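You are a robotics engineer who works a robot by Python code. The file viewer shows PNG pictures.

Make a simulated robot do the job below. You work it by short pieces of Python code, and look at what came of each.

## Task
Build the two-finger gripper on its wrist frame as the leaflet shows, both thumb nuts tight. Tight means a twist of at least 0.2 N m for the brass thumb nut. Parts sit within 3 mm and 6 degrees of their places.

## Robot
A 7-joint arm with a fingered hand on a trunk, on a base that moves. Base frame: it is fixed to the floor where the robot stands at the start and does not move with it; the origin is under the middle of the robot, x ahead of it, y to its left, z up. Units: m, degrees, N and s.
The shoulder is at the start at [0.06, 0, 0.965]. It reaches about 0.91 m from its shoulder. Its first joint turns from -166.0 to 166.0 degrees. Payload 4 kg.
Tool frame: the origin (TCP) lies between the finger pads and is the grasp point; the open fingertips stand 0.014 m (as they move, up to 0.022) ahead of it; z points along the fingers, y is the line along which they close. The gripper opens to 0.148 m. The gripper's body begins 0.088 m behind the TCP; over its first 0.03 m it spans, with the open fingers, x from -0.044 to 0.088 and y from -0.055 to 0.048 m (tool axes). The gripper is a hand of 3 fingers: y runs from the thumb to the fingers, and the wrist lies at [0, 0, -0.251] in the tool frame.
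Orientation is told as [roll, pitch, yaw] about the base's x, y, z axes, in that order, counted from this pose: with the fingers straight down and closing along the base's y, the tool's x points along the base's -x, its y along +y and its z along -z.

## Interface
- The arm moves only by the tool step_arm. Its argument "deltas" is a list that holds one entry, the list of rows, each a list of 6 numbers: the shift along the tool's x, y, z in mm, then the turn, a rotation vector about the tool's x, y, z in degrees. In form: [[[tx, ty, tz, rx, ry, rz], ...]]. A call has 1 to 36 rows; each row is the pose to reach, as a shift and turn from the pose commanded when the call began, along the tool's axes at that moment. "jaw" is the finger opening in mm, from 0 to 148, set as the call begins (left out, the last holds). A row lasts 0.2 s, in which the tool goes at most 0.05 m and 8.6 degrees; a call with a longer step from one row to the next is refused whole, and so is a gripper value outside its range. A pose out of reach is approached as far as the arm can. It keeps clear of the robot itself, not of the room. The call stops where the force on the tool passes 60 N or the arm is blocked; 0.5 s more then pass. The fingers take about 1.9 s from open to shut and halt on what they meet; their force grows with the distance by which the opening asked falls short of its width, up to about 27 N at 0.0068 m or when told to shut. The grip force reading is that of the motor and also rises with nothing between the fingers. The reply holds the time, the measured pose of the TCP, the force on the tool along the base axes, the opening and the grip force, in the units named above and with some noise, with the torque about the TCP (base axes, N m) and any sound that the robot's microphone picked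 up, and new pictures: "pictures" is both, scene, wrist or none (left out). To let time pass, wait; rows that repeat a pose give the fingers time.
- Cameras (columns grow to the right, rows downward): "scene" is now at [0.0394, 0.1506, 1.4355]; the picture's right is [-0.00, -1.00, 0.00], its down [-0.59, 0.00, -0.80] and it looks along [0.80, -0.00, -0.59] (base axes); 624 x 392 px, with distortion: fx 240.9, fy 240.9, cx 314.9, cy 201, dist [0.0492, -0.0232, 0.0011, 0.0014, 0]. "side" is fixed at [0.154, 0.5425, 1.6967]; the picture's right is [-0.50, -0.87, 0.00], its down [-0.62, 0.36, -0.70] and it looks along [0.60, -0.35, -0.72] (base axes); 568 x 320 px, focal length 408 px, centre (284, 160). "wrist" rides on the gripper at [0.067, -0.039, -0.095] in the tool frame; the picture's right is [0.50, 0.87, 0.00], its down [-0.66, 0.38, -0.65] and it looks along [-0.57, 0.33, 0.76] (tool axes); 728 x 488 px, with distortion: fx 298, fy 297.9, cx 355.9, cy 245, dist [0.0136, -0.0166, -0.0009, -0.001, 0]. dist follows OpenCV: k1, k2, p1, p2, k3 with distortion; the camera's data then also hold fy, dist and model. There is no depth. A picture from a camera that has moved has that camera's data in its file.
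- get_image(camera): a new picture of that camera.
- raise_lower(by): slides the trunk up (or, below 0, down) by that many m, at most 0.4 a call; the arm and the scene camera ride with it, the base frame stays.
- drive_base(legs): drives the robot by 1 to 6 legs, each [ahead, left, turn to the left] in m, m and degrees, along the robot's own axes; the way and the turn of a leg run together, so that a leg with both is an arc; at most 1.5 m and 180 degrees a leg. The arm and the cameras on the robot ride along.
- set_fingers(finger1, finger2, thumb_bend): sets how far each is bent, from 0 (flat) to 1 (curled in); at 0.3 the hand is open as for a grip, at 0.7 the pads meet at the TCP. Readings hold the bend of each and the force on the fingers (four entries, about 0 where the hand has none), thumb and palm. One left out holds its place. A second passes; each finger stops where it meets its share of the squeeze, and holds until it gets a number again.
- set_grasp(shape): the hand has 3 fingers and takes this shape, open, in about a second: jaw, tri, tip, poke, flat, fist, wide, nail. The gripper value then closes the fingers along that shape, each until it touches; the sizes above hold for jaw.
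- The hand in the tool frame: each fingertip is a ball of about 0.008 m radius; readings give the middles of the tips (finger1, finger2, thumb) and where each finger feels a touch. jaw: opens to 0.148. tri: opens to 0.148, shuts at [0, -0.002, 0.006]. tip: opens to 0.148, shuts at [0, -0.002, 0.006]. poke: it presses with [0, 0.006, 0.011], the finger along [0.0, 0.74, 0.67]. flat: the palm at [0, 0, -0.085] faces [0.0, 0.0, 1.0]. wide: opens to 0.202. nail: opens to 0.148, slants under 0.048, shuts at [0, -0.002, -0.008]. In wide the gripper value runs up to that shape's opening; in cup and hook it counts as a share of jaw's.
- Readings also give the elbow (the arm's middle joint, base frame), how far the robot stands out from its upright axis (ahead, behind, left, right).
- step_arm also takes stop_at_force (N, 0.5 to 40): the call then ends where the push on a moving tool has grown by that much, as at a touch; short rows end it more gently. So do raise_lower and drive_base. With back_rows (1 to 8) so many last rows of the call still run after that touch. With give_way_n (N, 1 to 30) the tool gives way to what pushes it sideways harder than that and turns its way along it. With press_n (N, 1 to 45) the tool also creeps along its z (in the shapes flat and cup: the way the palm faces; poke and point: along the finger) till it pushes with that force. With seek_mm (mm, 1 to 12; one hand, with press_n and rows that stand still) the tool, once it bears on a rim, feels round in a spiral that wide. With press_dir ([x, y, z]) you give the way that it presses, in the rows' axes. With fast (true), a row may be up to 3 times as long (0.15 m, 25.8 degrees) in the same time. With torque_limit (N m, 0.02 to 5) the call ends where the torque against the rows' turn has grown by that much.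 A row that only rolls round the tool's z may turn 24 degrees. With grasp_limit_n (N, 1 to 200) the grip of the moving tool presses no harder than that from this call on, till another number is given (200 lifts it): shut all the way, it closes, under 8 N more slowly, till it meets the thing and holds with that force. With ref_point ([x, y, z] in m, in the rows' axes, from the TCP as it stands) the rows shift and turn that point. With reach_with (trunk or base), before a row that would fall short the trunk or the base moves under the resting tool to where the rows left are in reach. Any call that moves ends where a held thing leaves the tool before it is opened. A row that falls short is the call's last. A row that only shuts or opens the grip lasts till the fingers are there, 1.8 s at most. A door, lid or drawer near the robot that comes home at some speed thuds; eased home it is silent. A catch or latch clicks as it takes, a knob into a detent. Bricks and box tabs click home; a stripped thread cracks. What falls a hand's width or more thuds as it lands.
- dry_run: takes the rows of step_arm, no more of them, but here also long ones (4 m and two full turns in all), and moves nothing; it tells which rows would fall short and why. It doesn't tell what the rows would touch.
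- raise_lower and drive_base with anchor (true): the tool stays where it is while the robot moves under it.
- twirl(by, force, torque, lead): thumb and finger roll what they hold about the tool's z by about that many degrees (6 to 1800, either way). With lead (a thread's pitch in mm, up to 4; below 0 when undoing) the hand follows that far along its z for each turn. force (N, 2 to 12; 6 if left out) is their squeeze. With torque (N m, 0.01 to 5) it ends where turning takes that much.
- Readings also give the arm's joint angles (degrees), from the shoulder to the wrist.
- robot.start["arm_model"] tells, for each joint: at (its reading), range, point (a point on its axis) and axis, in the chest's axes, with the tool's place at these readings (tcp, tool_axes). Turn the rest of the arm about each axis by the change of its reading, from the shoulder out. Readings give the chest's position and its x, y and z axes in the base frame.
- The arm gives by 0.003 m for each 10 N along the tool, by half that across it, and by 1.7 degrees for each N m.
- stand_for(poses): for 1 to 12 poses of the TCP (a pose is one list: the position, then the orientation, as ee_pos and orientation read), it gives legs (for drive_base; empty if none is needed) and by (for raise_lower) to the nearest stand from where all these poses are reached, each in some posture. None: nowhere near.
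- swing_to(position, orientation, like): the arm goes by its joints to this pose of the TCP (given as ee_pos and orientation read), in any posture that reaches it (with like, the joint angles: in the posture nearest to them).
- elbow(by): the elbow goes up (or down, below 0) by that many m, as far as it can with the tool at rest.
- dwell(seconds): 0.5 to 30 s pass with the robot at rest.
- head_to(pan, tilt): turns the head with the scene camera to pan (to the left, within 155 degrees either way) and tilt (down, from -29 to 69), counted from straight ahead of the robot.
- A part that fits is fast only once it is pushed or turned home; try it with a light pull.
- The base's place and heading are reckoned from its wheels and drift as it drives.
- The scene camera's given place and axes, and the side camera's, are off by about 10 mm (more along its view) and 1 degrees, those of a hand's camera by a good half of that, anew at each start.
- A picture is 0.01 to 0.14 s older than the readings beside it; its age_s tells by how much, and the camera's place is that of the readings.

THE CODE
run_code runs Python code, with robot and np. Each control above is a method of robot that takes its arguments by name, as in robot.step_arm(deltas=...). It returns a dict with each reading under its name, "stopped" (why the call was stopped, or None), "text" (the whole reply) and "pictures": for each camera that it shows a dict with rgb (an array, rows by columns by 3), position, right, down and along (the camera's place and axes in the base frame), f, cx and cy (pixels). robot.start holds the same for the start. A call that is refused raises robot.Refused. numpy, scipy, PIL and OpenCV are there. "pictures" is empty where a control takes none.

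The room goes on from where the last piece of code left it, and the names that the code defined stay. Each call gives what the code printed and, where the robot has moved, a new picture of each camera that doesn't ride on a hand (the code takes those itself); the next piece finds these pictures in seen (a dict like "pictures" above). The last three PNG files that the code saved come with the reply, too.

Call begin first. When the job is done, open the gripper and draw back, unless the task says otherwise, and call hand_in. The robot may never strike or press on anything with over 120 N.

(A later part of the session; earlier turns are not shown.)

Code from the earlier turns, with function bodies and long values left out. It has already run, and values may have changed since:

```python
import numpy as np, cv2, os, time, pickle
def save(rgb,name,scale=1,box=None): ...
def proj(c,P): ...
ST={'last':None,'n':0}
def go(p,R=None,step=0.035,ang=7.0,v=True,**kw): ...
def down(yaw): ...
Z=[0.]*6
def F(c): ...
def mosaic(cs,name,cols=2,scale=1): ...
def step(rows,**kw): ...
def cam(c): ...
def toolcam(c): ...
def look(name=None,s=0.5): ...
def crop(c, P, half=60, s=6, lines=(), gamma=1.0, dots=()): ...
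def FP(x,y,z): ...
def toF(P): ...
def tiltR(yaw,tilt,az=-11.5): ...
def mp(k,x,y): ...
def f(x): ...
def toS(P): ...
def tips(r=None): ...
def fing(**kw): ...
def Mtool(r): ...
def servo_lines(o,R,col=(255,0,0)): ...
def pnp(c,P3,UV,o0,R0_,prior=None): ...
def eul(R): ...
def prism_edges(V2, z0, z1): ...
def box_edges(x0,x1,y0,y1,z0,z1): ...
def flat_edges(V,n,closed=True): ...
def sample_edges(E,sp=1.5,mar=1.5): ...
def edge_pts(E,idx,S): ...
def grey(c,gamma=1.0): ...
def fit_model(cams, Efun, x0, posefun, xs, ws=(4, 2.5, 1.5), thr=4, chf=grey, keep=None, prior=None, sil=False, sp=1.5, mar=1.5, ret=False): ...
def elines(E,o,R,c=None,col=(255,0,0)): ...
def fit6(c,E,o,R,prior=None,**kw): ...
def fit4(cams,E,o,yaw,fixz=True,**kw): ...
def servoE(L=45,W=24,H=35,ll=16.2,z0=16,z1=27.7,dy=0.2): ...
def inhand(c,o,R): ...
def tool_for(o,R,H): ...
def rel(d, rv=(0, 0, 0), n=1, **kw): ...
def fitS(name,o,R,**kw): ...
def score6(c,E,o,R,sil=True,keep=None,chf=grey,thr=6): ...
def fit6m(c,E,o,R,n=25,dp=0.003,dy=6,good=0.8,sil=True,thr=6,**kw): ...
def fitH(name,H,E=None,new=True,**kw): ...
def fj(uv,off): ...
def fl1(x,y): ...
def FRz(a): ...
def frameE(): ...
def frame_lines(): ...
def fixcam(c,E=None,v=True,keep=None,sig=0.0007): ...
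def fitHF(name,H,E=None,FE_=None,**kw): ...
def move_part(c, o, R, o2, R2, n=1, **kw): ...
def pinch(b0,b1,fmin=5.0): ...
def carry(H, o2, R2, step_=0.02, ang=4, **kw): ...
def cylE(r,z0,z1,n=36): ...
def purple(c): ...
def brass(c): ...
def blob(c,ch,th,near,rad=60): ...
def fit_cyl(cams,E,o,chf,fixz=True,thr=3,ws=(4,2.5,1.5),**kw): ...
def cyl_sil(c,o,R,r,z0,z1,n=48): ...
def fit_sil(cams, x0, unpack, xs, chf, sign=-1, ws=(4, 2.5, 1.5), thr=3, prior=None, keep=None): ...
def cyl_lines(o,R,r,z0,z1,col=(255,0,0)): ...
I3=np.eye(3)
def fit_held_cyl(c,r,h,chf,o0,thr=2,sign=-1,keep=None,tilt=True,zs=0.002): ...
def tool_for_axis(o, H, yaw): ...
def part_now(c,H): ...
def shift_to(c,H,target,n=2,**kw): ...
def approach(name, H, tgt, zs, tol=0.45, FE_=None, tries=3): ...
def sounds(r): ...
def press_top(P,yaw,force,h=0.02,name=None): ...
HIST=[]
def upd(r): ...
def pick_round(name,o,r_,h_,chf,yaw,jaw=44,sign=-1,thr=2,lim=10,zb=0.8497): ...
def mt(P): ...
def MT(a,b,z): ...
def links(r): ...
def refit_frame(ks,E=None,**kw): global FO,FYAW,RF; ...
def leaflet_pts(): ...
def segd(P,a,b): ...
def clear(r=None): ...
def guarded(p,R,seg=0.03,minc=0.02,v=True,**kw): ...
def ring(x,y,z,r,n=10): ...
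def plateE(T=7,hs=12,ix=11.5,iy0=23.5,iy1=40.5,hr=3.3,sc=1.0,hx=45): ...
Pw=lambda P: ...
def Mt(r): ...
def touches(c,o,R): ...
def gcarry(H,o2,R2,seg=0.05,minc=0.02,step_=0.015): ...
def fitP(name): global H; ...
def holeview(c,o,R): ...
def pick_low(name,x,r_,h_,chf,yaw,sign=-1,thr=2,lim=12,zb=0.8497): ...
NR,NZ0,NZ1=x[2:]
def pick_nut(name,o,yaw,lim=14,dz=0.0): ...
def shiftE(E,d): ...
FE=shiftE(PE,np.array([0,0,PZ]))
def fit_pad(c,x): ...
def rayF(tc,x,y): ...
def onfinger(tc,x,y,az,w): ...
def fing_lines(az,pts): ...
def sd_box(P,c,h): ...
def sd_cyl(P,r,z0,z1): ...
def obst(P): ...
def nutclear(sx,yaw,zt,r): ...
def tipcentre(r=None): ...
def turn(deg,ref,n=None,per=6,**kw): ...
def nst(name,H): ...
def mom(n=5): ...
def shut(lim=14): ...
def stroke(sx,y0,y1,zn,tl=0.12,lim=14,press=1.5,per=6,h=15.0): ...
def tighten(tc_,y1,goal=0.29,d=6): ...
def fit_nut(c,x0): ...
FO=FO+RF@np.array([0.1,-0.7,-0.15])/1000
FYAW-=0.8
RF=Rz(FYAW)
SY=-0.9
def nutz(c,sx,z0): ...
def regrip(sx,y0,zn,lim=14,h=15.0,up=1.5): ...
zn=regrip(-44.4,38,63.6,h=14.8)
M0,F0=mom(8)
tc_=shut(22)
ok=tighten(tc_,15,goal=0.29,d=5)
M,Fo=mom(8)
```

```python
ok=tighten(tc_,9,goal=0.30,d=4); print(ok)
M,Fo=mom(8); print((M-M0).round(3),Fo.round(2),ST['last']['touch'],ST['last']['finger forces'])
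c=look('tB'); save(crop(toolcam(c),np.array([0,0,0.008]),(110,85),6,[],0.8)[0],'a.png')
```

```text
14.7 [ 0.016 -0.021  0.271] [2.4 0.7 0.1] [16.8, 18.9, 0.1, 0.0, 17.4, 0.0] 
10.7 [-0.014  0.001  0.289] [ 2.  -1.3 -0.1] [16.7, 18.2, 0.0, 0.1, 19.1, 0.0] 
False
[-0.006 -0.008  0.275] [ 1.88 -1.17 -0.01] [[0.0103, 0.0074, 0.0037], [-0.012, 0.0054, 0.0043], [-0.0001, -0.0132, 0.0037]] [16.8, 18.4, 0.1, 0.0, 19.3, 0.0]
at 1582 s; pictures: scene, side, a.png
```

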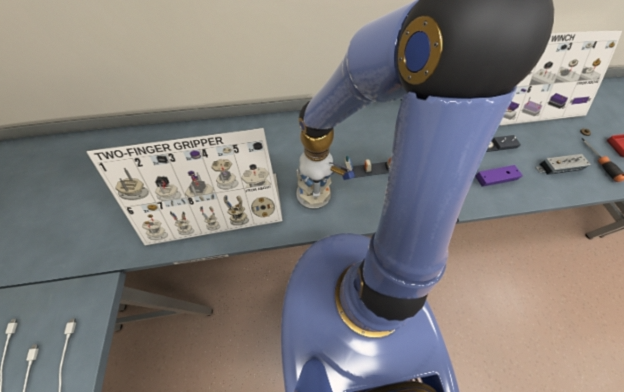

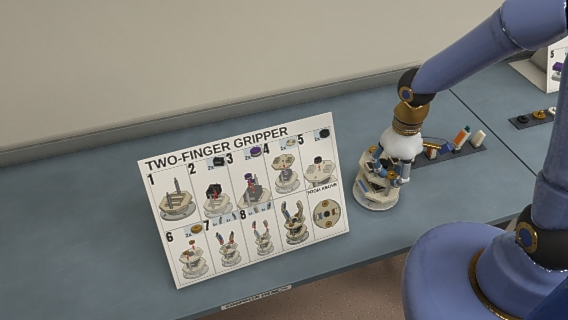

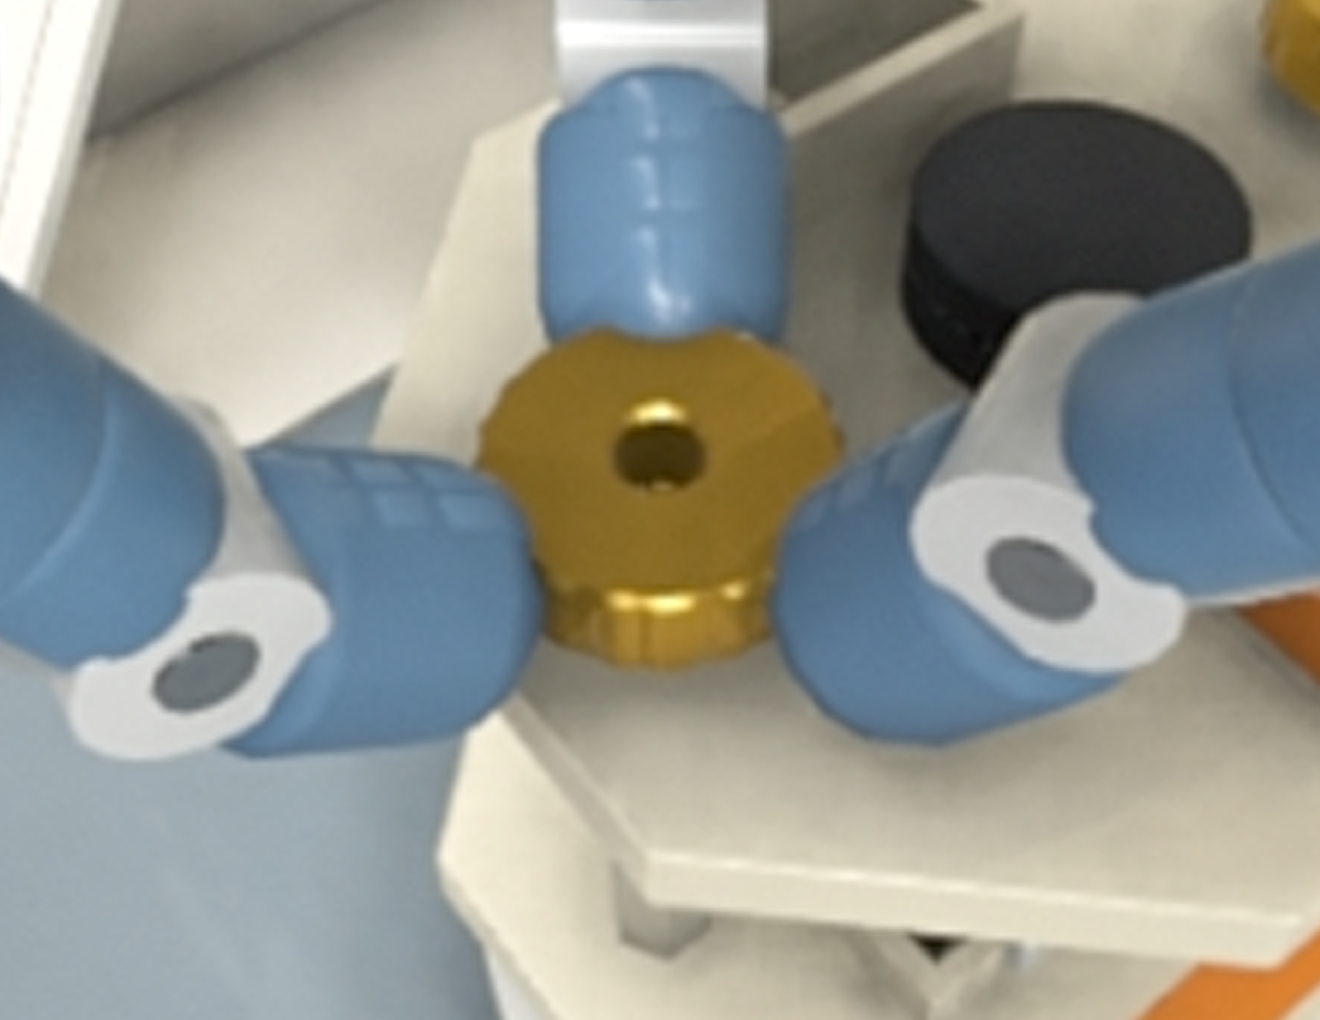

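```python
r=turn(-2.5,tc_,n=2)
r=step([Z]*8,jaw=32); print(r['finger forces'],r['grip_width'],tips())
if max(r['finger forces'])>0.4: r=step([Z]*6,jaw=35); print(r['finger forces'],r['grip_width'],tips())
r=step([[0,0,-1,0,0,-8*i] for i in range(1,5)],ref_point=[0.0,0.0006,0.0]); print(r['orientation'],r['finger forces'])
c=fixcam(look('st'),v=False); pt,Rt=c['tool']; e=(FP(-44.4,SY,63.7+14.8)-Rt@np.array([0.0,0.0006,0])-pt)*1000; print(e)
if np.linalg.norm(e)>0.9: rel(e,n=2)
M0,F0=mom(8); print('base',M0,F0,ST['last']['finger forces'])
tc_=shut(22); print(tc_,ST['last']['finger forces'])
ok=tighten(tc_,11,goal=0.305,d=5); print(ok)
M,Fo=mom(8); print((M-M0).round(3),Fo.round(2),ST['last']['touch'],ST['last']['finger forces'])
```

```text
[0.4, 1.1, 0.0, 0.1, 1.2, 0.0] 0.0321 (r19.3 a36 z4.7) (r20.6 a154 z4.6) (r19.5 a-88 z3.7)
[0.0, 0.4, 0.1, 0.1, 0.2, 0.0] 0.0338 (r19.9 a36 z5.4) (r22.0 a154 z4.1) (r21.0 a-91 z4.1)
[0.5, -0.3, 44.8] [0.1, 0.1, 0.0, 0.1, 0.0, 0.0]
[ 0.5531  0.1305 -0.2736]
base [-0.0187  0.0125 -0.005 ] [-0.0875  0.1063  0.1562] [0.0, 0.1, 0.0, 0.0, 0.1, 0.0]
[-0.0014 -0.0005] [13.0, 13.8, 0.1, 0.0, 13.5, 0.0]
39.6 [-0.004 -0.002  0.13 ] [ 0.4 -0.2  0.1] [19.5, 20.3, 0.0, 0.0, 21.0, 0.0] 
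35.1 [0.021 0.013 0.285] [-0.5 -0.2 -0.1] [20.8, 21.1, 0.0, 0.1, 21.9, 0.0] 
30.1 [ 0.006 -0.02   0.355] [-0.9 -0.8 -0.1] [19.8, 22.4, 0.1, 0.0, 21.6, 0.1] 
True
[ 0.015 -0.015  0.279] [-1.63 -1.08  0.11] [[0.0103, 0.0067, 0.0052], [-0.0121, 0.0058, 0.0053], [0.0008, -0.0136, 0.0047]] [20.8, 21.2, 0.0, 0.1, 20.8, 0.0]
at 1606 s; pictures: scene, side
```

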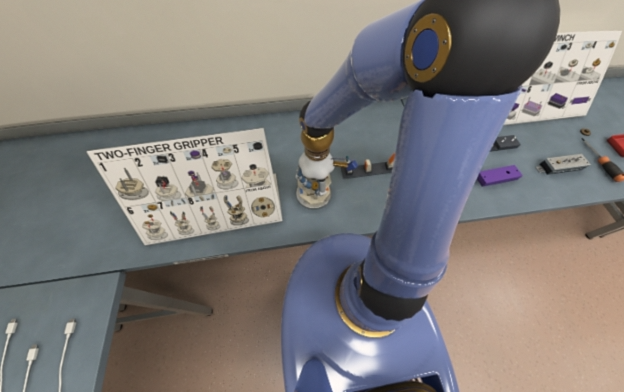

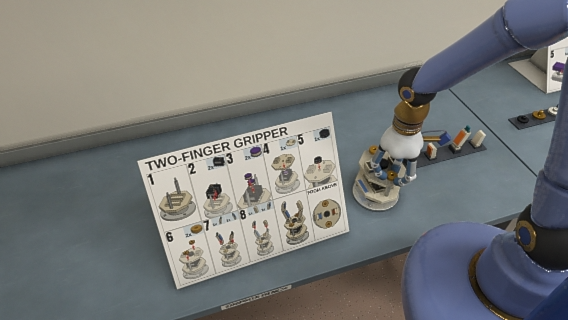

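```python
r=turn(-3,tc_,n=2)
r=step([Z]*8,jaw=37); print(r['finger forces'],r['grip_width'],tips())
r=rel([0,0,35],n=5); print(r['stopped'])
r=step([Z]*3,jaw=36)
go(FP(45,0,112),down(-42),v=False); c=fixcam(look('ck0')); SY=0.0; o,info=nutz(c,45,63.7); print(o)
pt,Rt=c['tool']; e=(FP(o[0],o[1],63.7+14.8+12)-Rt@np.array([0.0,0.0006,0])-pt)*1000
r=rel(e,n=4); c=fixcam(look('ck1')); pt,Rt=c['tool']; e=(FP(o[0],o[1],63.7+14.8)-Rt@np.array([0.0,0.0006,0])-pt)*1000; print(e)
r=rel(e,n=4,stop_at_force=3); print(r['stopped'],r['finger forces'])
M0,F0=mom(8); print('base',M0,F0,ST['last']['finger forces'])
tc_=shut(22); print(tc_,ST['last']['finger forces'])
ok=tighten(tc_,-68,goal=0.27,d=4); print(ok)
M,Fo=mom(6); print((M-M0).round(3),Fo.round(2),ST['last']['touch'],ST['last']['finger forces'])
```

```text
[0.0, 0.1, 0.1, 0.1, 0.0, 0.0] 0.0379 (r26.0 a31 z6.1) (r25.7 a150 z5.2) (r25.6 a-91 z4.4)
None
  fixcam [-0.04 -0.71  0.15] 213 0.092
[45.8229  0.6166 63.1904]
  fixcam [-0.85 -0.3   0.16] 212 0.133
[ -0.5757  -0.6368 -11.6661]
   >> 1617.9 ['stopped in row 4: the force on the tool changed by as much as was aske'] []
stopped in row 4: the force on the tool changed by as much as was asked; the commanded pose now lies on the row's line, as far along as the tool got [0.0, 0.0, 0.1, 0.1, 0.9, 0.0]
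base [-0.0088  0.0088  0.0063] [0.0638 0.0488 0.4937] [0.0, 0.1, 0.0, 0.0, 1.5, 0.0]
[-0.     -0.0001] [18.6, 18.1, 0.1, 0.0, 19.6, 0.0]
-45.5 [ 0.006 -0.001  0.204] [-1.1 -0.1  0.1] [20.5, 20.3, 0.1, 0.0, 20.9, 0.0] 
-49.5 [ 0.034 -0.014  0.101] [-3.4 -2.3  0.1] [25.5, 21.1, 0.0, 0.0, 15.3, 0.0] 
-53.9 [0.061 0.021 0.036] [-5.  -3.2  0.2] [26.2, 21.5, 0.0, 0.1, 11.7, 0.0] 
-58.2 [-0.041 -0.046  0.101] [  8.6 -11.3   1.9] [18.7, 18.7, 0.0, 0.0, 18.2, 0.1] 
-61.8 [-0.034 -0.049  0.164] [  7.3 -11.8   4.8] [21.5, 20.7, 0.1, 0.1, 18.0, 0.0] 
-66.1 [-0.111 -0.054  0.109] [  5.5 -21.2   2.2] [12.7, 24.1, 0.0, 0.1, 18.1, 0.1] 
False
[-0.096 -0.09   0.12 ] [  5.84 -21.73   2.1 ] [[-0.007, 0.0051, 0.002], [-0.0057, -0.0001, 0.0036], [0.0015, -0.009, 0.0039]] [12.7, 24.0, 0.0, 0.1, 18.1, 0.1]
at 1645 s; pictures: scene, side
```

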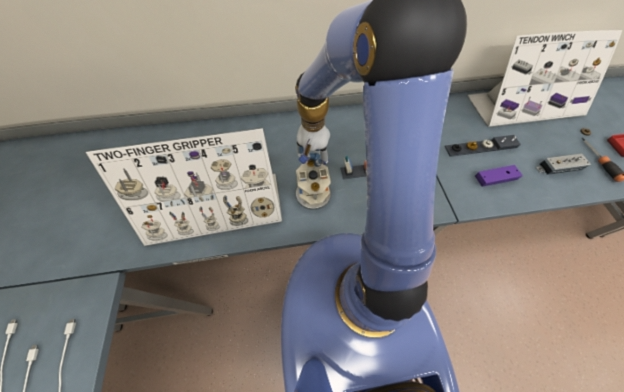

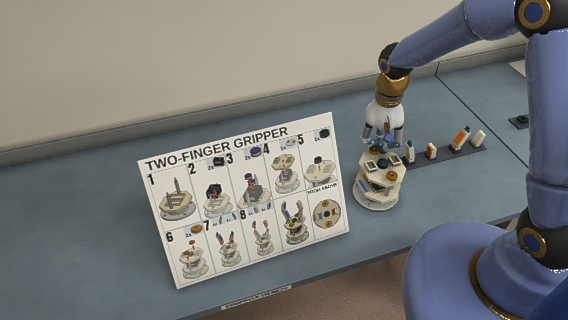

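```python
c=fixcam(look('ck2')); print(toF(c['tool'][0]),tips(),ST['last']['grip_width']); 
mosaic([crop(toolcam(c),np.array([0,0,0.008]),(72,72),5,[],0.8)[0],crop(toolcam(cam('ck1')),np.array([0,0,0.008]),(72,72),5,[],0.8)[0]],'a.png')
print([h for h in HIST[-12:]] if isinstance(HIST[-1],str) else '')
```

```text
fixcam [ 0.07 -0.14 -0.11] 221 0.131
[50.035  -8.9125 79.8124] (r11.5 a137 z-4.1) (r8.6 a-164 z0.6) (r13.7 a-92 z3.3) 0.015
at 1645 s; pictures: scene, side, a.png
```

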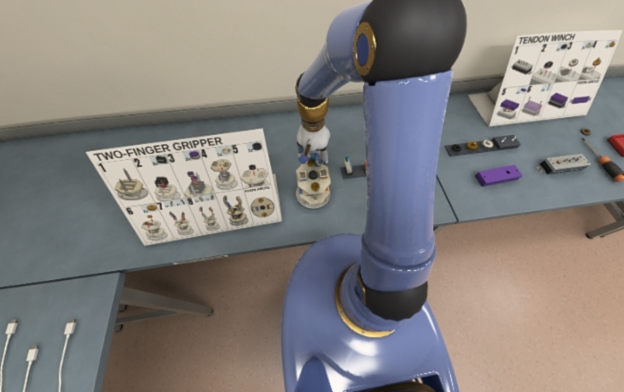

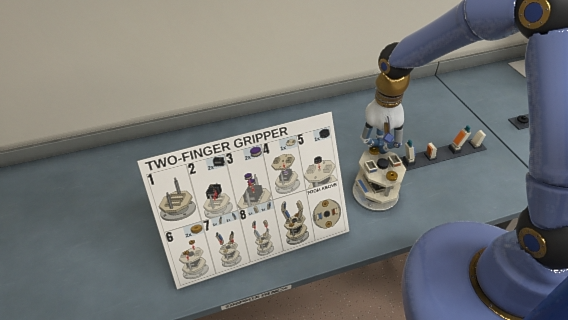

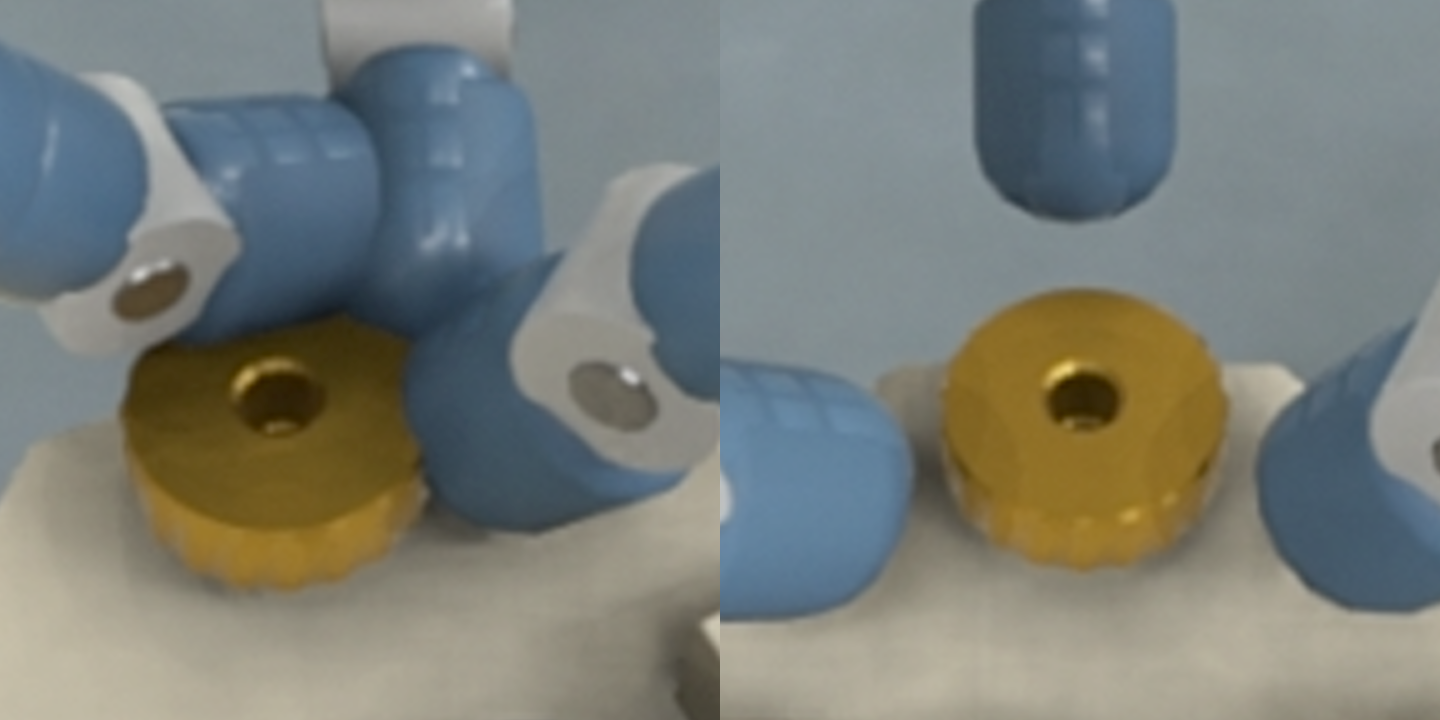

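```python
r=step([[0,0,-0.7*i,0,0,0] for i in range(1,9)],jaw=32); print(r['stopped'],r['finger forces'],r['ft_force'],tips())
r=rel([0,0,18],n=4); print(r['stopped'],r['finger forces'],r['ft_force'],tips())
r=step([Z]*5,jaw=60); r=step([Z]*5,jaw=36); print(tips())
c=fixcam(look('ck3')); print(toF(c['tool'][0]),nutz(c,45,63.7))
for k in ['ck0','ck3']:
    o,yaw,info=fit4([cam(k)],FE,FO,FYAW,fixz=False,thr=10,sil=True,ws=(4,2.5,1.5)); print(k,(RF.T@(o-FO)*1000).round(2),round(yaw-FYAW,2),info['n'],round(info['med'],3))
save(F(c),'b.png')
```

```text
None [0.0, 0.1, 0.1, 0.1, 0.0, 0.0] [0.2, 0.2, -0.4] (r23.3 a31 z5.5) (r23.4 a149 z5.9) (r24.0 a-90 z6.1)
None [0.1, 0.0, 0.0, 0.1, 0.0, 0.0] [-1.0, 0.2, 0.0] (r23.3 a31 z5.5) (r23.4 a149 z5.9) (r24.0 a-90 z6.1)
(r25.5 a31 z6.5) (r26.3 a150 z5.6) (r26.3 a-90 z6.7)
  fixcam [-0.57 -0.97 -0.16] 212 0.103
[ 45.1193  -0.3851 101.0564] (array([46.0761,  0.4689, 62.7022]), {'n': 48, 'med': 0.174})
ck0 [-0.11  0.7  -0.15] 0.0 210 0.095
ck3 [0.34 1.08 0.15] 0.01 210 0.097
at 1656 s; pictures: scene, side, b.png
```

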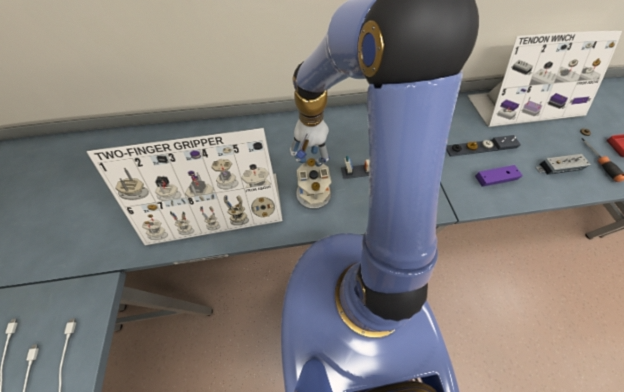

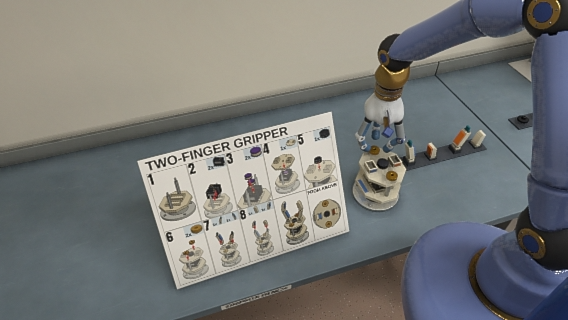

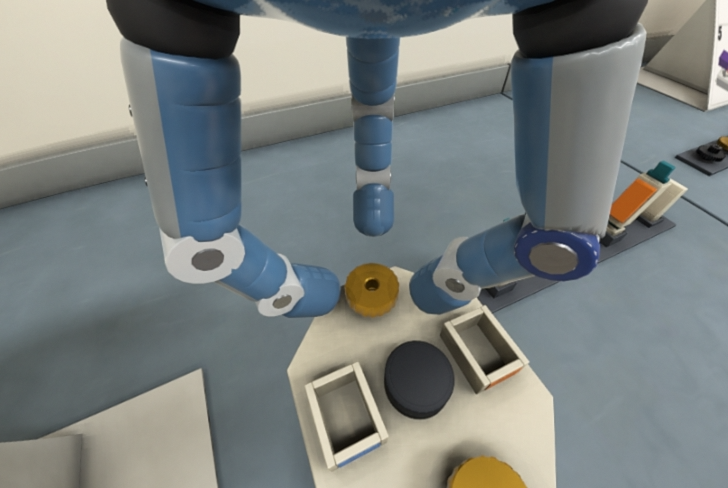

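```python
def tighten(tc_,y1,goal=0.29,d=6):
    while ST['last']['orientation'][2]-d>y1-1:
        r=turn(d,tc_,n=3,torque_limit=0.12); M,Fo=mom(4); print(r['orientation'][2],(M-M0).round(3),Fo.round(1),ST['last']['finger forces'],tips(),(r['stopped'] or '')[:50])
        if np.linalg.norm(Fo[:2])>4: print('side force'); return False
        if M[2]-M0[2]>goal: return True
    return False
r=step([[0,0,0,0,0,-8*i] for i in range(1,4)]); print(r['orientation'])
for zt in (86,80,78.6):
    c=fixcam(look('ck4'),v=False); pt,Rt=c['tool']; e=(FP(45.6,0.4,zt)-Rt@np.array([0.0,0.0006,0])-pt)*1000; print(toF(pt).round(2),ST['last']['mean force'],ST['last']['finger forces'])
    r=rel(e,n=4)
c=fixcam(look('ck4'),v=False); print(toF(c['tool'][0]).round(2),ST['last']['mean force'],ST['last']['finger forces'])
M0,F0=mom(6); print('base',M0,F0,ST['last']['finger forces'])
tc_=shut(20); print(tc_,ST['last']['finger forces'],ST['last']['touch'])
c=look('ck5'); save(crop(toolcam(c),np.array([0,0,0.008]),(110,85),6,[],0.8)[0],'a.png')
```

```text
[0.0, -0.2, -42.1]
[ 45.51  -0.52 101.41] [0.49, 0.04, 0.26] [0.0, 0.0, 0.0, 0.0, 0.0, 0.1]
[45.29 -0.02 85.57] [-0.17, 0.29, 0.19] [0.0, 0.0, 0.0, 0.0, 0.0, 0.0]
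[45.37  0.15 80.36] [-0.03, 0.02, -0.16] [0.1, 0.0, 0.0, 0.0, 0.0, 0.0]
[44.67  0.58 78.64] [0.09, 0.06, 0.15] [0.3, 0.1, 0.0, 0.1, 0.0, 0.1]
base [0.015  0.0133 0.005 ] [-0.0367 -0.2067  1.05  ] [2.0, 0.1, 0.1, 0.0, 0.0, 0.0]
[-0.0013  0.0002] [11.3, 12.3, 0.0, 0.1, 12.7, 0.0] [[0.011, 0.007, 0.0048], [-0.0134, 0.0069, 0.0048], [-0.0011, -0.0133, 0.005]]
at 1667 s; pictures: scene, side, a.png
```

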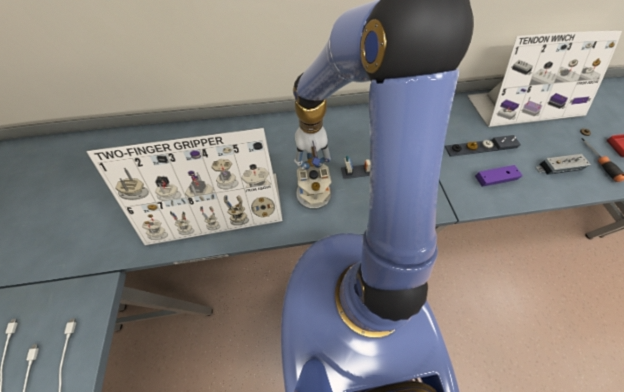

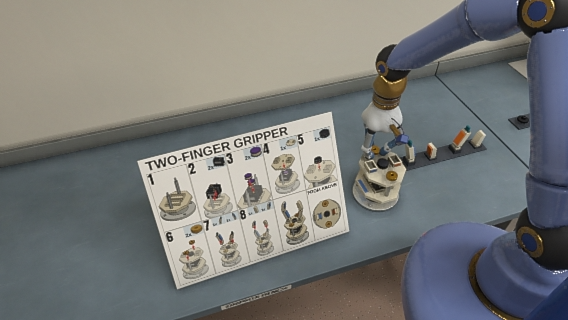

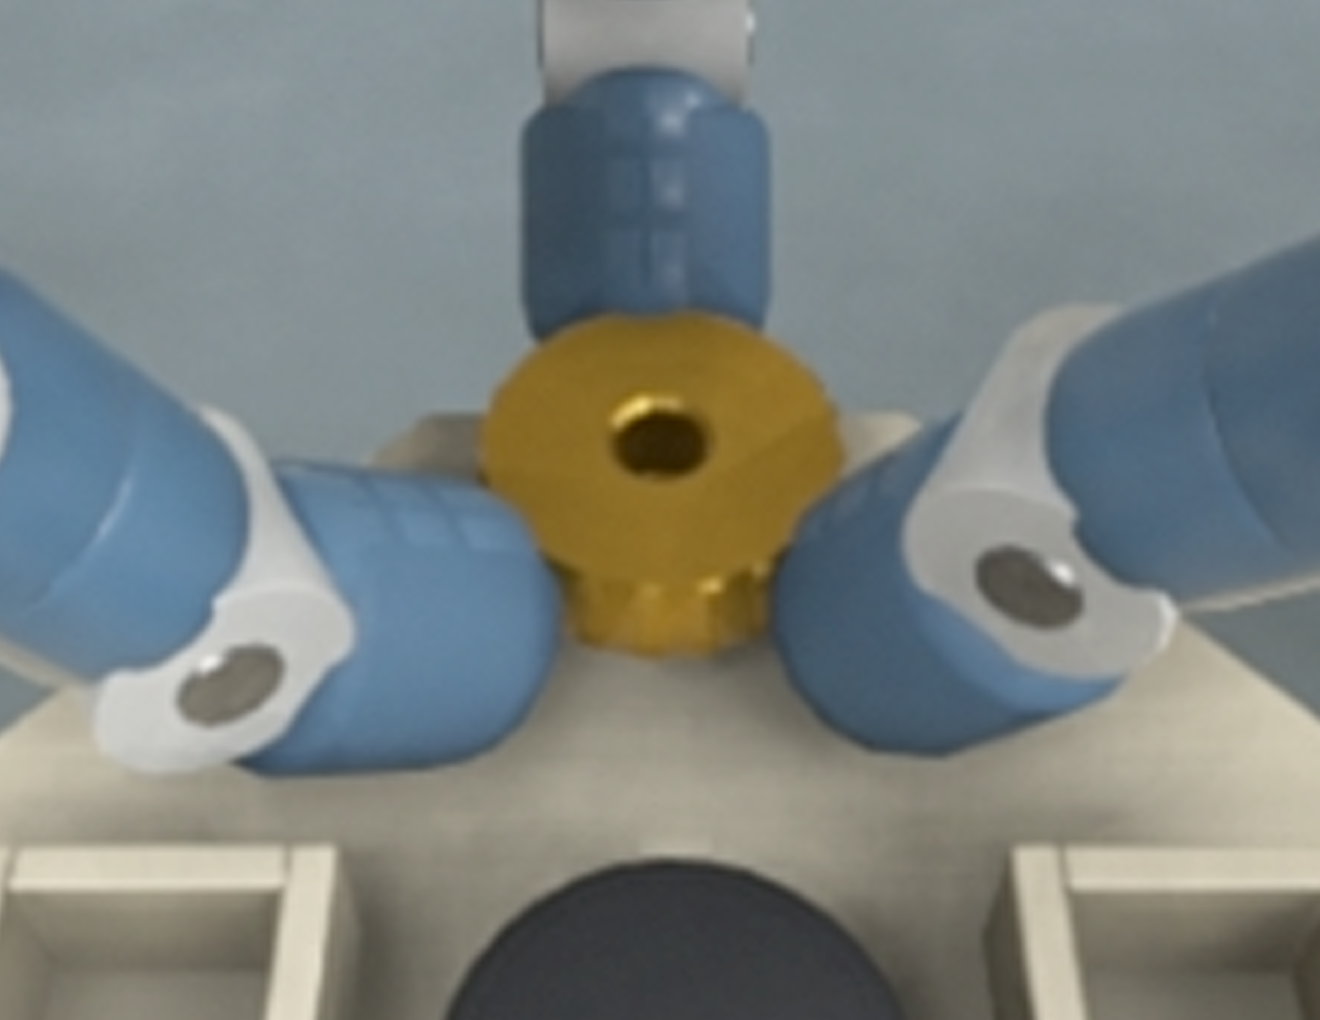

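```python
ok=tighten(tc_,-66,goal=0.26,d=4); print(ok)
M,Fo=mom(6); print((M-M0).round(3),Fo.round(2),ST['last']['touch'],ST['last']['finger forces'])
```

```text
-45.9 [ 0.003 -0.001  0.038] [-3.   1.9  0.1] [19.8, 18.4, 0.0, 0.1, 15.9, 0.1] (r17.1 a30 z5.1) (r20.0 a154 z4.5) (r17.0 a-89 z5.2) 
-50.0 [0.012 0.012 0.025] [-3.7  0.1  0. ] [21.8, 19.0, 0.0, 0.0, 13.4, 0.0] (r17.7 a27 z5.1) (r20.5 a149 z5.1) (r15.5 a-89 z4.3) 
-54.0 [-0.025  0.019 -0.002] [-1.3 -1.6  0.1] [20.1, 16.1, 0.1, 0.0, 18.6, 0.1] (r18.2 a38 z5.1) (r19.3 a148 z4.7) (r17.2 a-92 z4.9) 
-58.4 [-0.032  0.037 -0.048] [-0.5 -2.7  0.3] [19.7, 14.6, 0.0, 0.0, 21.2, 0.0] (r18.4 a28 z6.2) (r17.9 a145 z4.5) (r18.1 a-89 z6.1) 
-61.7 [-0.05   0.027  0.053] [ 2.7 -2.2  0.4] [19.2, 14.1, 0.1, 0.0, 22.5, 0.0] (r17.9 a27 z5.0) (r17.6 a149 z5.2) (r17.6 a-90 z6.0) 
-65.7 [-0.038 -0.018  0.132] [ 2.3 -1.  -0. ] [17.9, 13.9, 0.0, 0.0, 20.7, 0.0] (r17.9 a27 z5.0) (r18.8 a151 z4.7) (r18.3 a-91 z5.0) 
False
[-0.027 -0.017  0.163] [ 2.26 -0.29  0.11] [[0.0111, 0.006, 0.0049], [-0.0121, 0.0067, 0.0046], [0.0005, -0.0119, 0.0049]] [18.4, 14.8, 0.0, 0.0, 20.8, 0.0]
at 1688 s; pictures: scene, side
```

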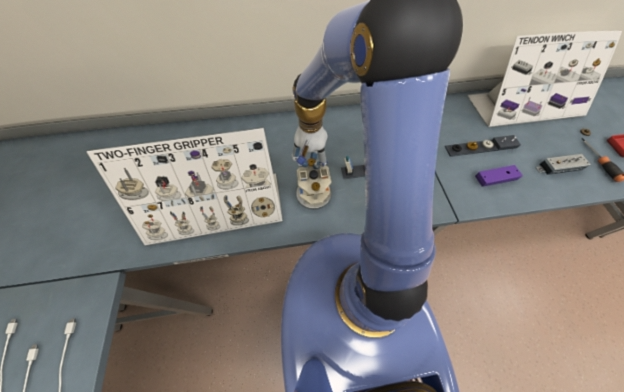

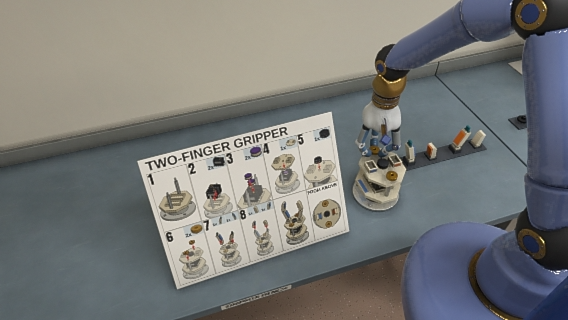

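```python
ok=tighten(tc_,-77,goal=0.27,d=3); print(ok)
M,Fo=mom(6); print((M-M0).round(3),Fo.round(2),ST['last']['touch'],ST['last']['finger forces'])
c=look('ck6'); 
mosaic([crop(toolcam(cam('ck5')),np.array([0,0,0.008]),(45,45),8,[],0.8)[0],crop(toolcam(c),np.array([0,0,0.008]),(45,45),8,[],0.8)[0]],'a.png')
```

```text
-68.9 [ 0.015 -0.018  0.112] [1.6 1.8 0.9] [19.7, 14.3, 0.1, 0.1, 20.7, 0.0] (r18.4 a25 z5.3) (r17.4 a156 z4.9) (r18.3 a-91 z5.0) 
-71.8 [-0.02  -0.023  0.122] [ 0.7 -0.7  0.8] [18.6, 14.0, 0.1, 0.0, 20.9, 0.0] (r18.4 a27 z5.2) (r18.0 a154 z5.3) (r18.3 a-91 z5.0) 
-74.7 [-0.012 -0.013  0.162] [ 1.1  1.5 -0.1] [20.0, 13.9, 0.1, 0.0, 20.7, 0.1] (r17.7 a28 z4.9) (r17.9 a151 z4.8) (r18.3 a-91 z5.0) 
-77.9 [-0.01  -0.006  0.16 ] [-0.4  0.6  0.1] [18.9, 14.5, 0.0, 0.1, 20.8, 0.0] (r17.7 a28 z4.9) (r18.5 a153 z5.1) (r18.3 a-91 z5.0) 
False
[-0.018 -0.01   0.157] [-0.28  0.34 -0.01] [[0.0112, 0.0059, 0.0048], [-0.0124, 0.005, 0.0055], [0.0016, -0.0142, 0.0051]] [18.8, 14.3, 0.0, 0.0, 20.5, 0.0]
at 1704 s; pictures: scene, side, a.png
```

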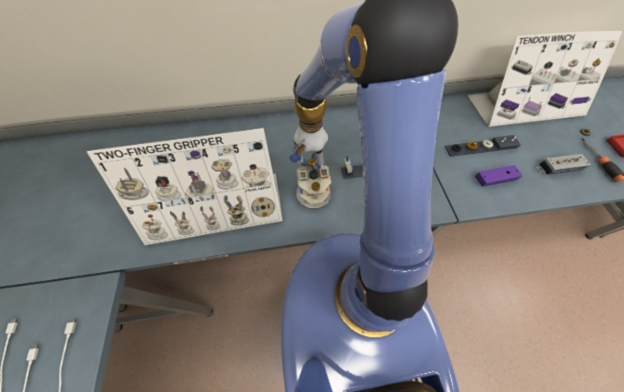

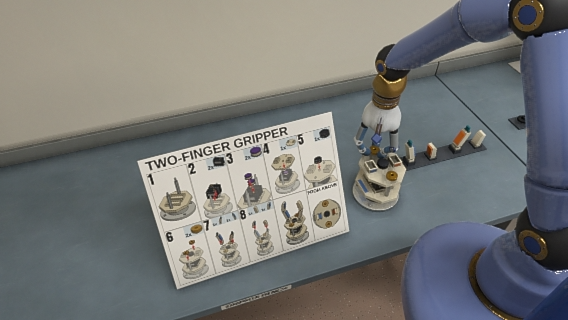

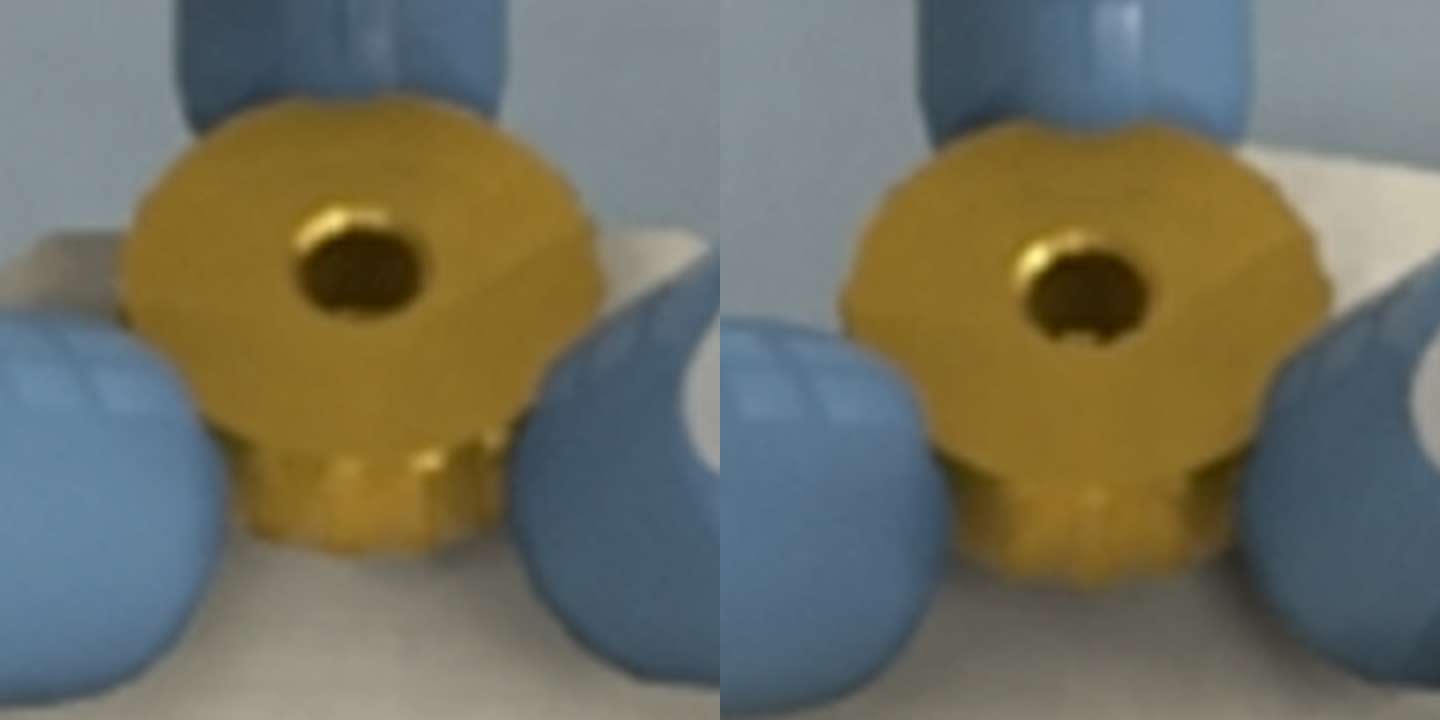

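```python
from scipy.ndimage import map_coordinates
def nutfit(c,sx,sy=0.4):
    P0=FP(sx,sy,63.2+NZ0)
    x,info=fit_sil([c],P0,lambda y,j:(y[:3],I3,NR,0,NZ1-NZ0),[.001]*3,brass,thr=3,prior=lambda y:[(y[2]-P0[2])/0.0002]); return x
def unwrap(c,x,z,rs,azs):
    A,Rr=np.meshgrid(np.radians(azs),rs)
    P=x+np.stack([Rr*np.cos(A),Rr*np.sin(A),np.full_like(A,z)],-1).reshape(-1,3)/1000
    u=proj(c,P); im=c['rgb'].astype(float)
    return np.stack([map_coordinates(im[...,k],[u[:,1],u[:,0]],order=3) for k in range(3)],-1).reshape(len(rs),len(azs),3)
def unside(c,x,zs,azs,r=12.9):
    A,Zz=np.meshgrid(np.radians(azs),zs)
    P=x+np.stack([r*np.cos(A),r*np.sin(A),Zz],-1).reshape(-1,3)/1000
    u=proj(c,P); im=c['rgb'].astype(float)
    return np.stack([map_coordinates(im[...,k],[u[:,1],u[:,0]],order=3) for k in range(3)],-1).reshape(len(zs),len(azs),3)
azs=np.arange(-180,180,0.25)+180
rows=[]
for k in ['nA20','ck0','ck1','ck3','ck4','ck5','ck6']:
    c=fixcam(cam(k),v=False); x=nutfit(c,45.6)
    a=unwrap(c,x,NZ1-NZ0,np.linspace(15,11,60),azs); b=unside(c,x,np.linspace(9.5,-2,70),azs)
    rows+= [a,b,np.full((6,len(azs),3),255.)]; print(k,toF(x).round(2))
from PIL import Image
Image.fromarray(np.clip(np.vstack(rows),0,255).astype(np.uint8)).save('a.png')
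```

```text
nA20 [45.7   0.56 67.68]
ck0 [45.82  0.63 67.69]
ck1 [45.85  0.66 67.7 ]
ck3 [45.76  0.64 67.68]
ck4 [45.92  0.63 67.72]
ck5 [45.97  0.65 67.72]
ck6 [45.77  0.61 67.69]
at 1704 s; pictures: a.png
```

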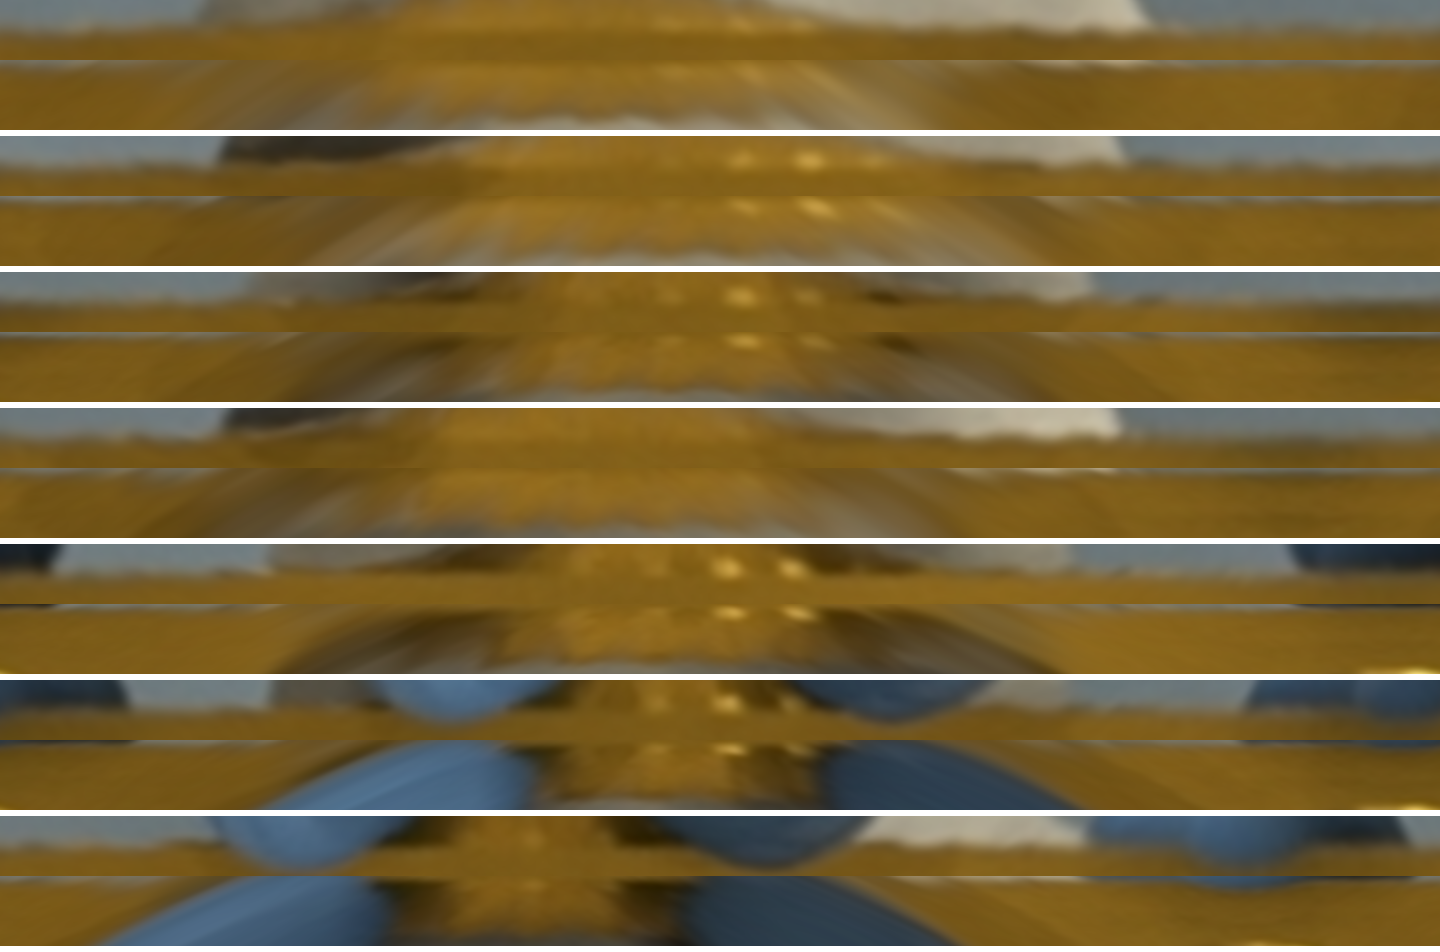

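```python
print(type(HIST),len(HIST)); 
try:
    print([(h['time_s'],[l for l in h['text'].split('\n') if 'heard' in l]) for h in HIST if 'heard' in h.get('text','')])
except Exception as e: print(e,HIST[-1])
def knurl(c,sx,sy=0.4,show=False):
    x=nutfit(c,sx,sy); az=np.arange(0,360,1.0); rs=np.linspace(11,15,41)
    ca=np.degrees(np.arctan2(*(c['position']-x)[[1,0]])); d=np.abs((az-ca+180)%360-180)
    out=[]
    for z,sel in ((NZ1-NZ0,d>100),(0,d<45)):
        a=unwrap(c,x,z,rs,az); br=(a[...,0]-a[...,2])/(a.sum(-1)+10)
        lo,hi=br[-6:].mean(0),br[:6].mean(0); ok=sel&(hi-lo>0.15)
        e=11+4*np.clip((br-lo)/(hi-lo+1e-9),0,1).mean(0)
        from scipy.ndimage import uniform_filter1d as uf
        w=ok.astype(float); s=uf(e*w,18,mode='wrap')/np.maximum(uf(w,18,mode='wrap'),1e-6); ok&=uf(w,18,mode='wrap')>0.95
        zc=((e-s)*np.exp(1j*20*np.radians(az)))[ok]; out.append(zc.sum()/max(1,ok.sum())*2); out.append(ok.sum())
    t_=out[0]*out[1]+out[2]*out[3]
    return round(np.degrees(np.angle(t_))/20%18,1),[(round(np.degrees(np.angle(out[i]))/20%18,1),round(abs(out[i]),2),int(out[i+1])) for i in (0,2)]
for k in ['tA','nA20','ck0','ck1','ck2','ck3','ck4','ck5','ck6']:
    print(k,knurl(fixcam(cam(k),v=False),45.6))
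```

```text
<class 'list'> 1283
[(475.7, ['heard: snap']), (779.4, ['heard: snap'])]
tA (np.float64(11.8), [(np.float64(10.6), np.float64(0.05), 143), (np.float64(12.4), np.float64(0.2), 72)])
nA20 (np.float64(3.9), [(np.float64(2.8), np.float64(0.05), 143), (np.float64(4.5), np.float64(0.17), 73)])
ck0 (np.float64(4.5), [(np.float64(4.2), np.float64(0.04), 143), (np.float64(4.6), np.float64(0.18), 73)])
ck1 (np.float64(4.8), [(np.float64(3.8), np.float64(0.02), 143), (np.float64(5.0), np.float64(0.18), 73)])
ck2 (np.float64(4.6), [(np.float64(10.5), np.float64(0.09), 26), (np.float64(4.2), np.float64(0.2), 73)])
ck3 (np.float64(0.9), [(np.float64(0.2), np.float64(0.03), 143), (np.float64(1.2), np.float64(0.16), 73)])
ck4 (np.float64(1.3), [(np.float64(4.4), np.float64(0.01), 143), (np.float64(0.9), np.float64(0.18), 73)])
ck5 (np.float64(2.0), [(np.float64(10.5), np.float64(0.01), 143), (np.float64(1.9), np.float64(0.14), 69)])
ck6 (np.float64(7.1), [(np.float64(5.4), np.float64(0.04), 143), (np.float64(7.9), np.float64(0.19), 69)])
at 1704 s; pictures: none, as the robot has not moved
```

```python
print(HIST[0]['time_s'])
def kn(name,sx,sy): 
    c=fixcam(look(name),v=False); k=knurl(c,sx,sy); return float(k[1][1][0]),float(k[1][1][1]),toF(c['tool'][0]).round(1)
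print('now',kn('k0',45.6,0.4))
r=turn(-3,tc_,n=2); print(r['moment'],kn('k0',45.6,0.4))
r=step([Z]*8,jaw=35); print(r['finger forces'],tips(),kn('k0',45.6,0.4))
r=step([[0,0,-1,0,0,-8*i] for i in range(1,6)],ref_point=[0.0,0.0003,0.0]); print(r['orientation'],r['finger forces'],kn('k0',45.6,0.4))
for zt in (78.6,):
    c=fixcam(look('ck4'),v=False); pt,Rt=c['tool']; e=(FP(45.8,0.6,zt)-Rt@np.array([0.0,0.0003,0])-pt)*1000; print(e)
    r=rel(e,n=4)
M0,F0=mom(6); print('base',M0,F0,ST['last']['finger forces'],kn('k0',45.6,0.4))
tc_=shut(20); print(tc_,ST['last']['finger forces'],kn('k0',45.6,0.4))
def tighten2(tc_,y1,sx,sy,goal=0.29,d=3):
    while ST['last']['orientation'][2]-d>y1-1:
        r=turn(d,tc_,n=3,torque_limit=0.15); m1=r['moment'][2]; M,Fo=mom(3); print(r['orientation'][2],m1,(M-M0).round(3),Fo.round(1),ST['last']['finger forces'],kn('k1',sx,sy),(r['stopped'] or '')[:50])
        if np.linalg.norm(Fo[:2])>5: print('side force'); return False
        if M[2]-M0[2]>goal: return True
    return False
ok=tighten2(tc_,-72,45.6,0.4,goal=0.29)
```

```text
396.4
now (7.8, 0.18, array([46. ,  0.7, 78.2]))
[-0.03, 0.0, 0.07] (7.5, 0.2, array([45.2,  1. , 77.9]))
[0.3, 0.0, 0.0, 0.1, 0.2, 0.0] (r21.3 a29 z4.3) (r23.7 a153 z5.1) (r23.1 a-90 z5.0) (6.9, 0.17, array([44.8,  1.1, 77.9]))
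[0.0, -0.1, -34.9] [0.5, 0.0, 0.0, 0.0, 0.0, 0.1] (6.6, 0.17, array([45.4,  0.1, 78.8]))
[ 0.347   0.1745 -0.1558]
base [-0.0083  0.0033 -0.    ] [ 0.2167 -0.08    0.0083] [0.1, 0.1, 0.0, 0.1, 0.0, 0.0] (7.0, 0.18, array([45.4,  0.2, 79.5]))
[ 0.0001 -0.    ] [16.0, 17.8, 0.0, 0.0, 17.3, 0.1] (7.8, 0.15, array([45.6,  0.1, 78.9]))
-38.2 -0.04 [-0.032  0.007 -0.033] [-1.7 -2.8 -0. ] [17.3, 17.3, 0.0, 0.0, 19.9, 0.1] (7.7, 0.18, array([45.9,  0.4, 79. ])) 
-41.3 0.06 [-0.025 -0.013  0.08 ] [-1.6 -2.5 -0.1] [17.3, 17.2, 0.0, 0.1, 19.9, 0.0] (7.0, 0.19, array([46. ,  0.5, 79. ])) 
-43.7 0.15 [-0.028  0.003  0.173] [-1.7 -3.2 -0.1] [16.9, 17.2, 0.0, 0.0, 20.3, 0.0] (6.3, 0.21, array([46. ,  0.6, 79. ])) 
-46.6 0.22 [ 0.015 -0.017  0.197] [-1.3 -1.3 -0.1] [17.9, 17.7, 0.0, 0.0, 19.7, 0.1] (3.5, 0.2, array([45.9,  0.3, 79. ])) 
-49.6 0.19 [-0.008 -0.01   0.183] [-1.  -0.  -2.2] [18.5, 17.6, 0.0, 0.0, 18.8, 0.1] (1.3, 0.22, array([45.9,  0.1, 79.2])) 
-52.5 0.25 [ 0.002 -0.023  0.203] [-0.9 -0.4  0.1] [18.5, 17.7, 0.0, 0.0, 18.9, 0.0] (16.3, 0.19, array([45.7,  0. , 79. ])) 
-55.4 0.23 [0.008 0.003 0.223] [-3.6 -1.4 -0. ] [18.2, 16.9, 0.0, 0.0, 20.6, 0.0] (13.5, 0.19, array([46. ,  0.2, 79.1])) 
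-58.5 0.23 [ 0.018 -0.003  0.233] [-3.6 -1.2 -0.1] [18.7, 16.5, 0.0, 0.0, 20.8, 0.0] (12.1, 0.19, array([46. ,  0.2, 79.2])) 
-61.8 0.21 [0.002 0.013 0.24 ] [-2.8  0.1  0.5] [19.4, 16.7, 0.1, 0.1, 20.1, 0.0] (9.7, 0.17, array([46.3,  0.1, 79.5])) 
-64.6 0.23 [-0.022  0.007  0.23 ] [-1.8 -2.1  0.1] [17.3, 17.8, 0.0, 0.0, 20.4, 0.0] (5.9, 0.16, array([46.2,  0.4, 79.2])) 
-67.6 0.27 [ 0.002 -0.02   0.257] [-1.4  0.1  0.2] [18.8, 17.3, 0.0, 0.1, 20.1, 0.0] (4.8, 0.16, array([46.2,  0.2, 79.2])) 
-70.4 0.23 [ 0.012 -0.027  0.273] [-1.  -0.6  0.2] [18.5, 17.3, 0.1, 0.0, 19.7, 0.1] (2.1, 0.12, array([46.1,  0.2, 79.2]))
at 1755 s; pictures: scene, side
```

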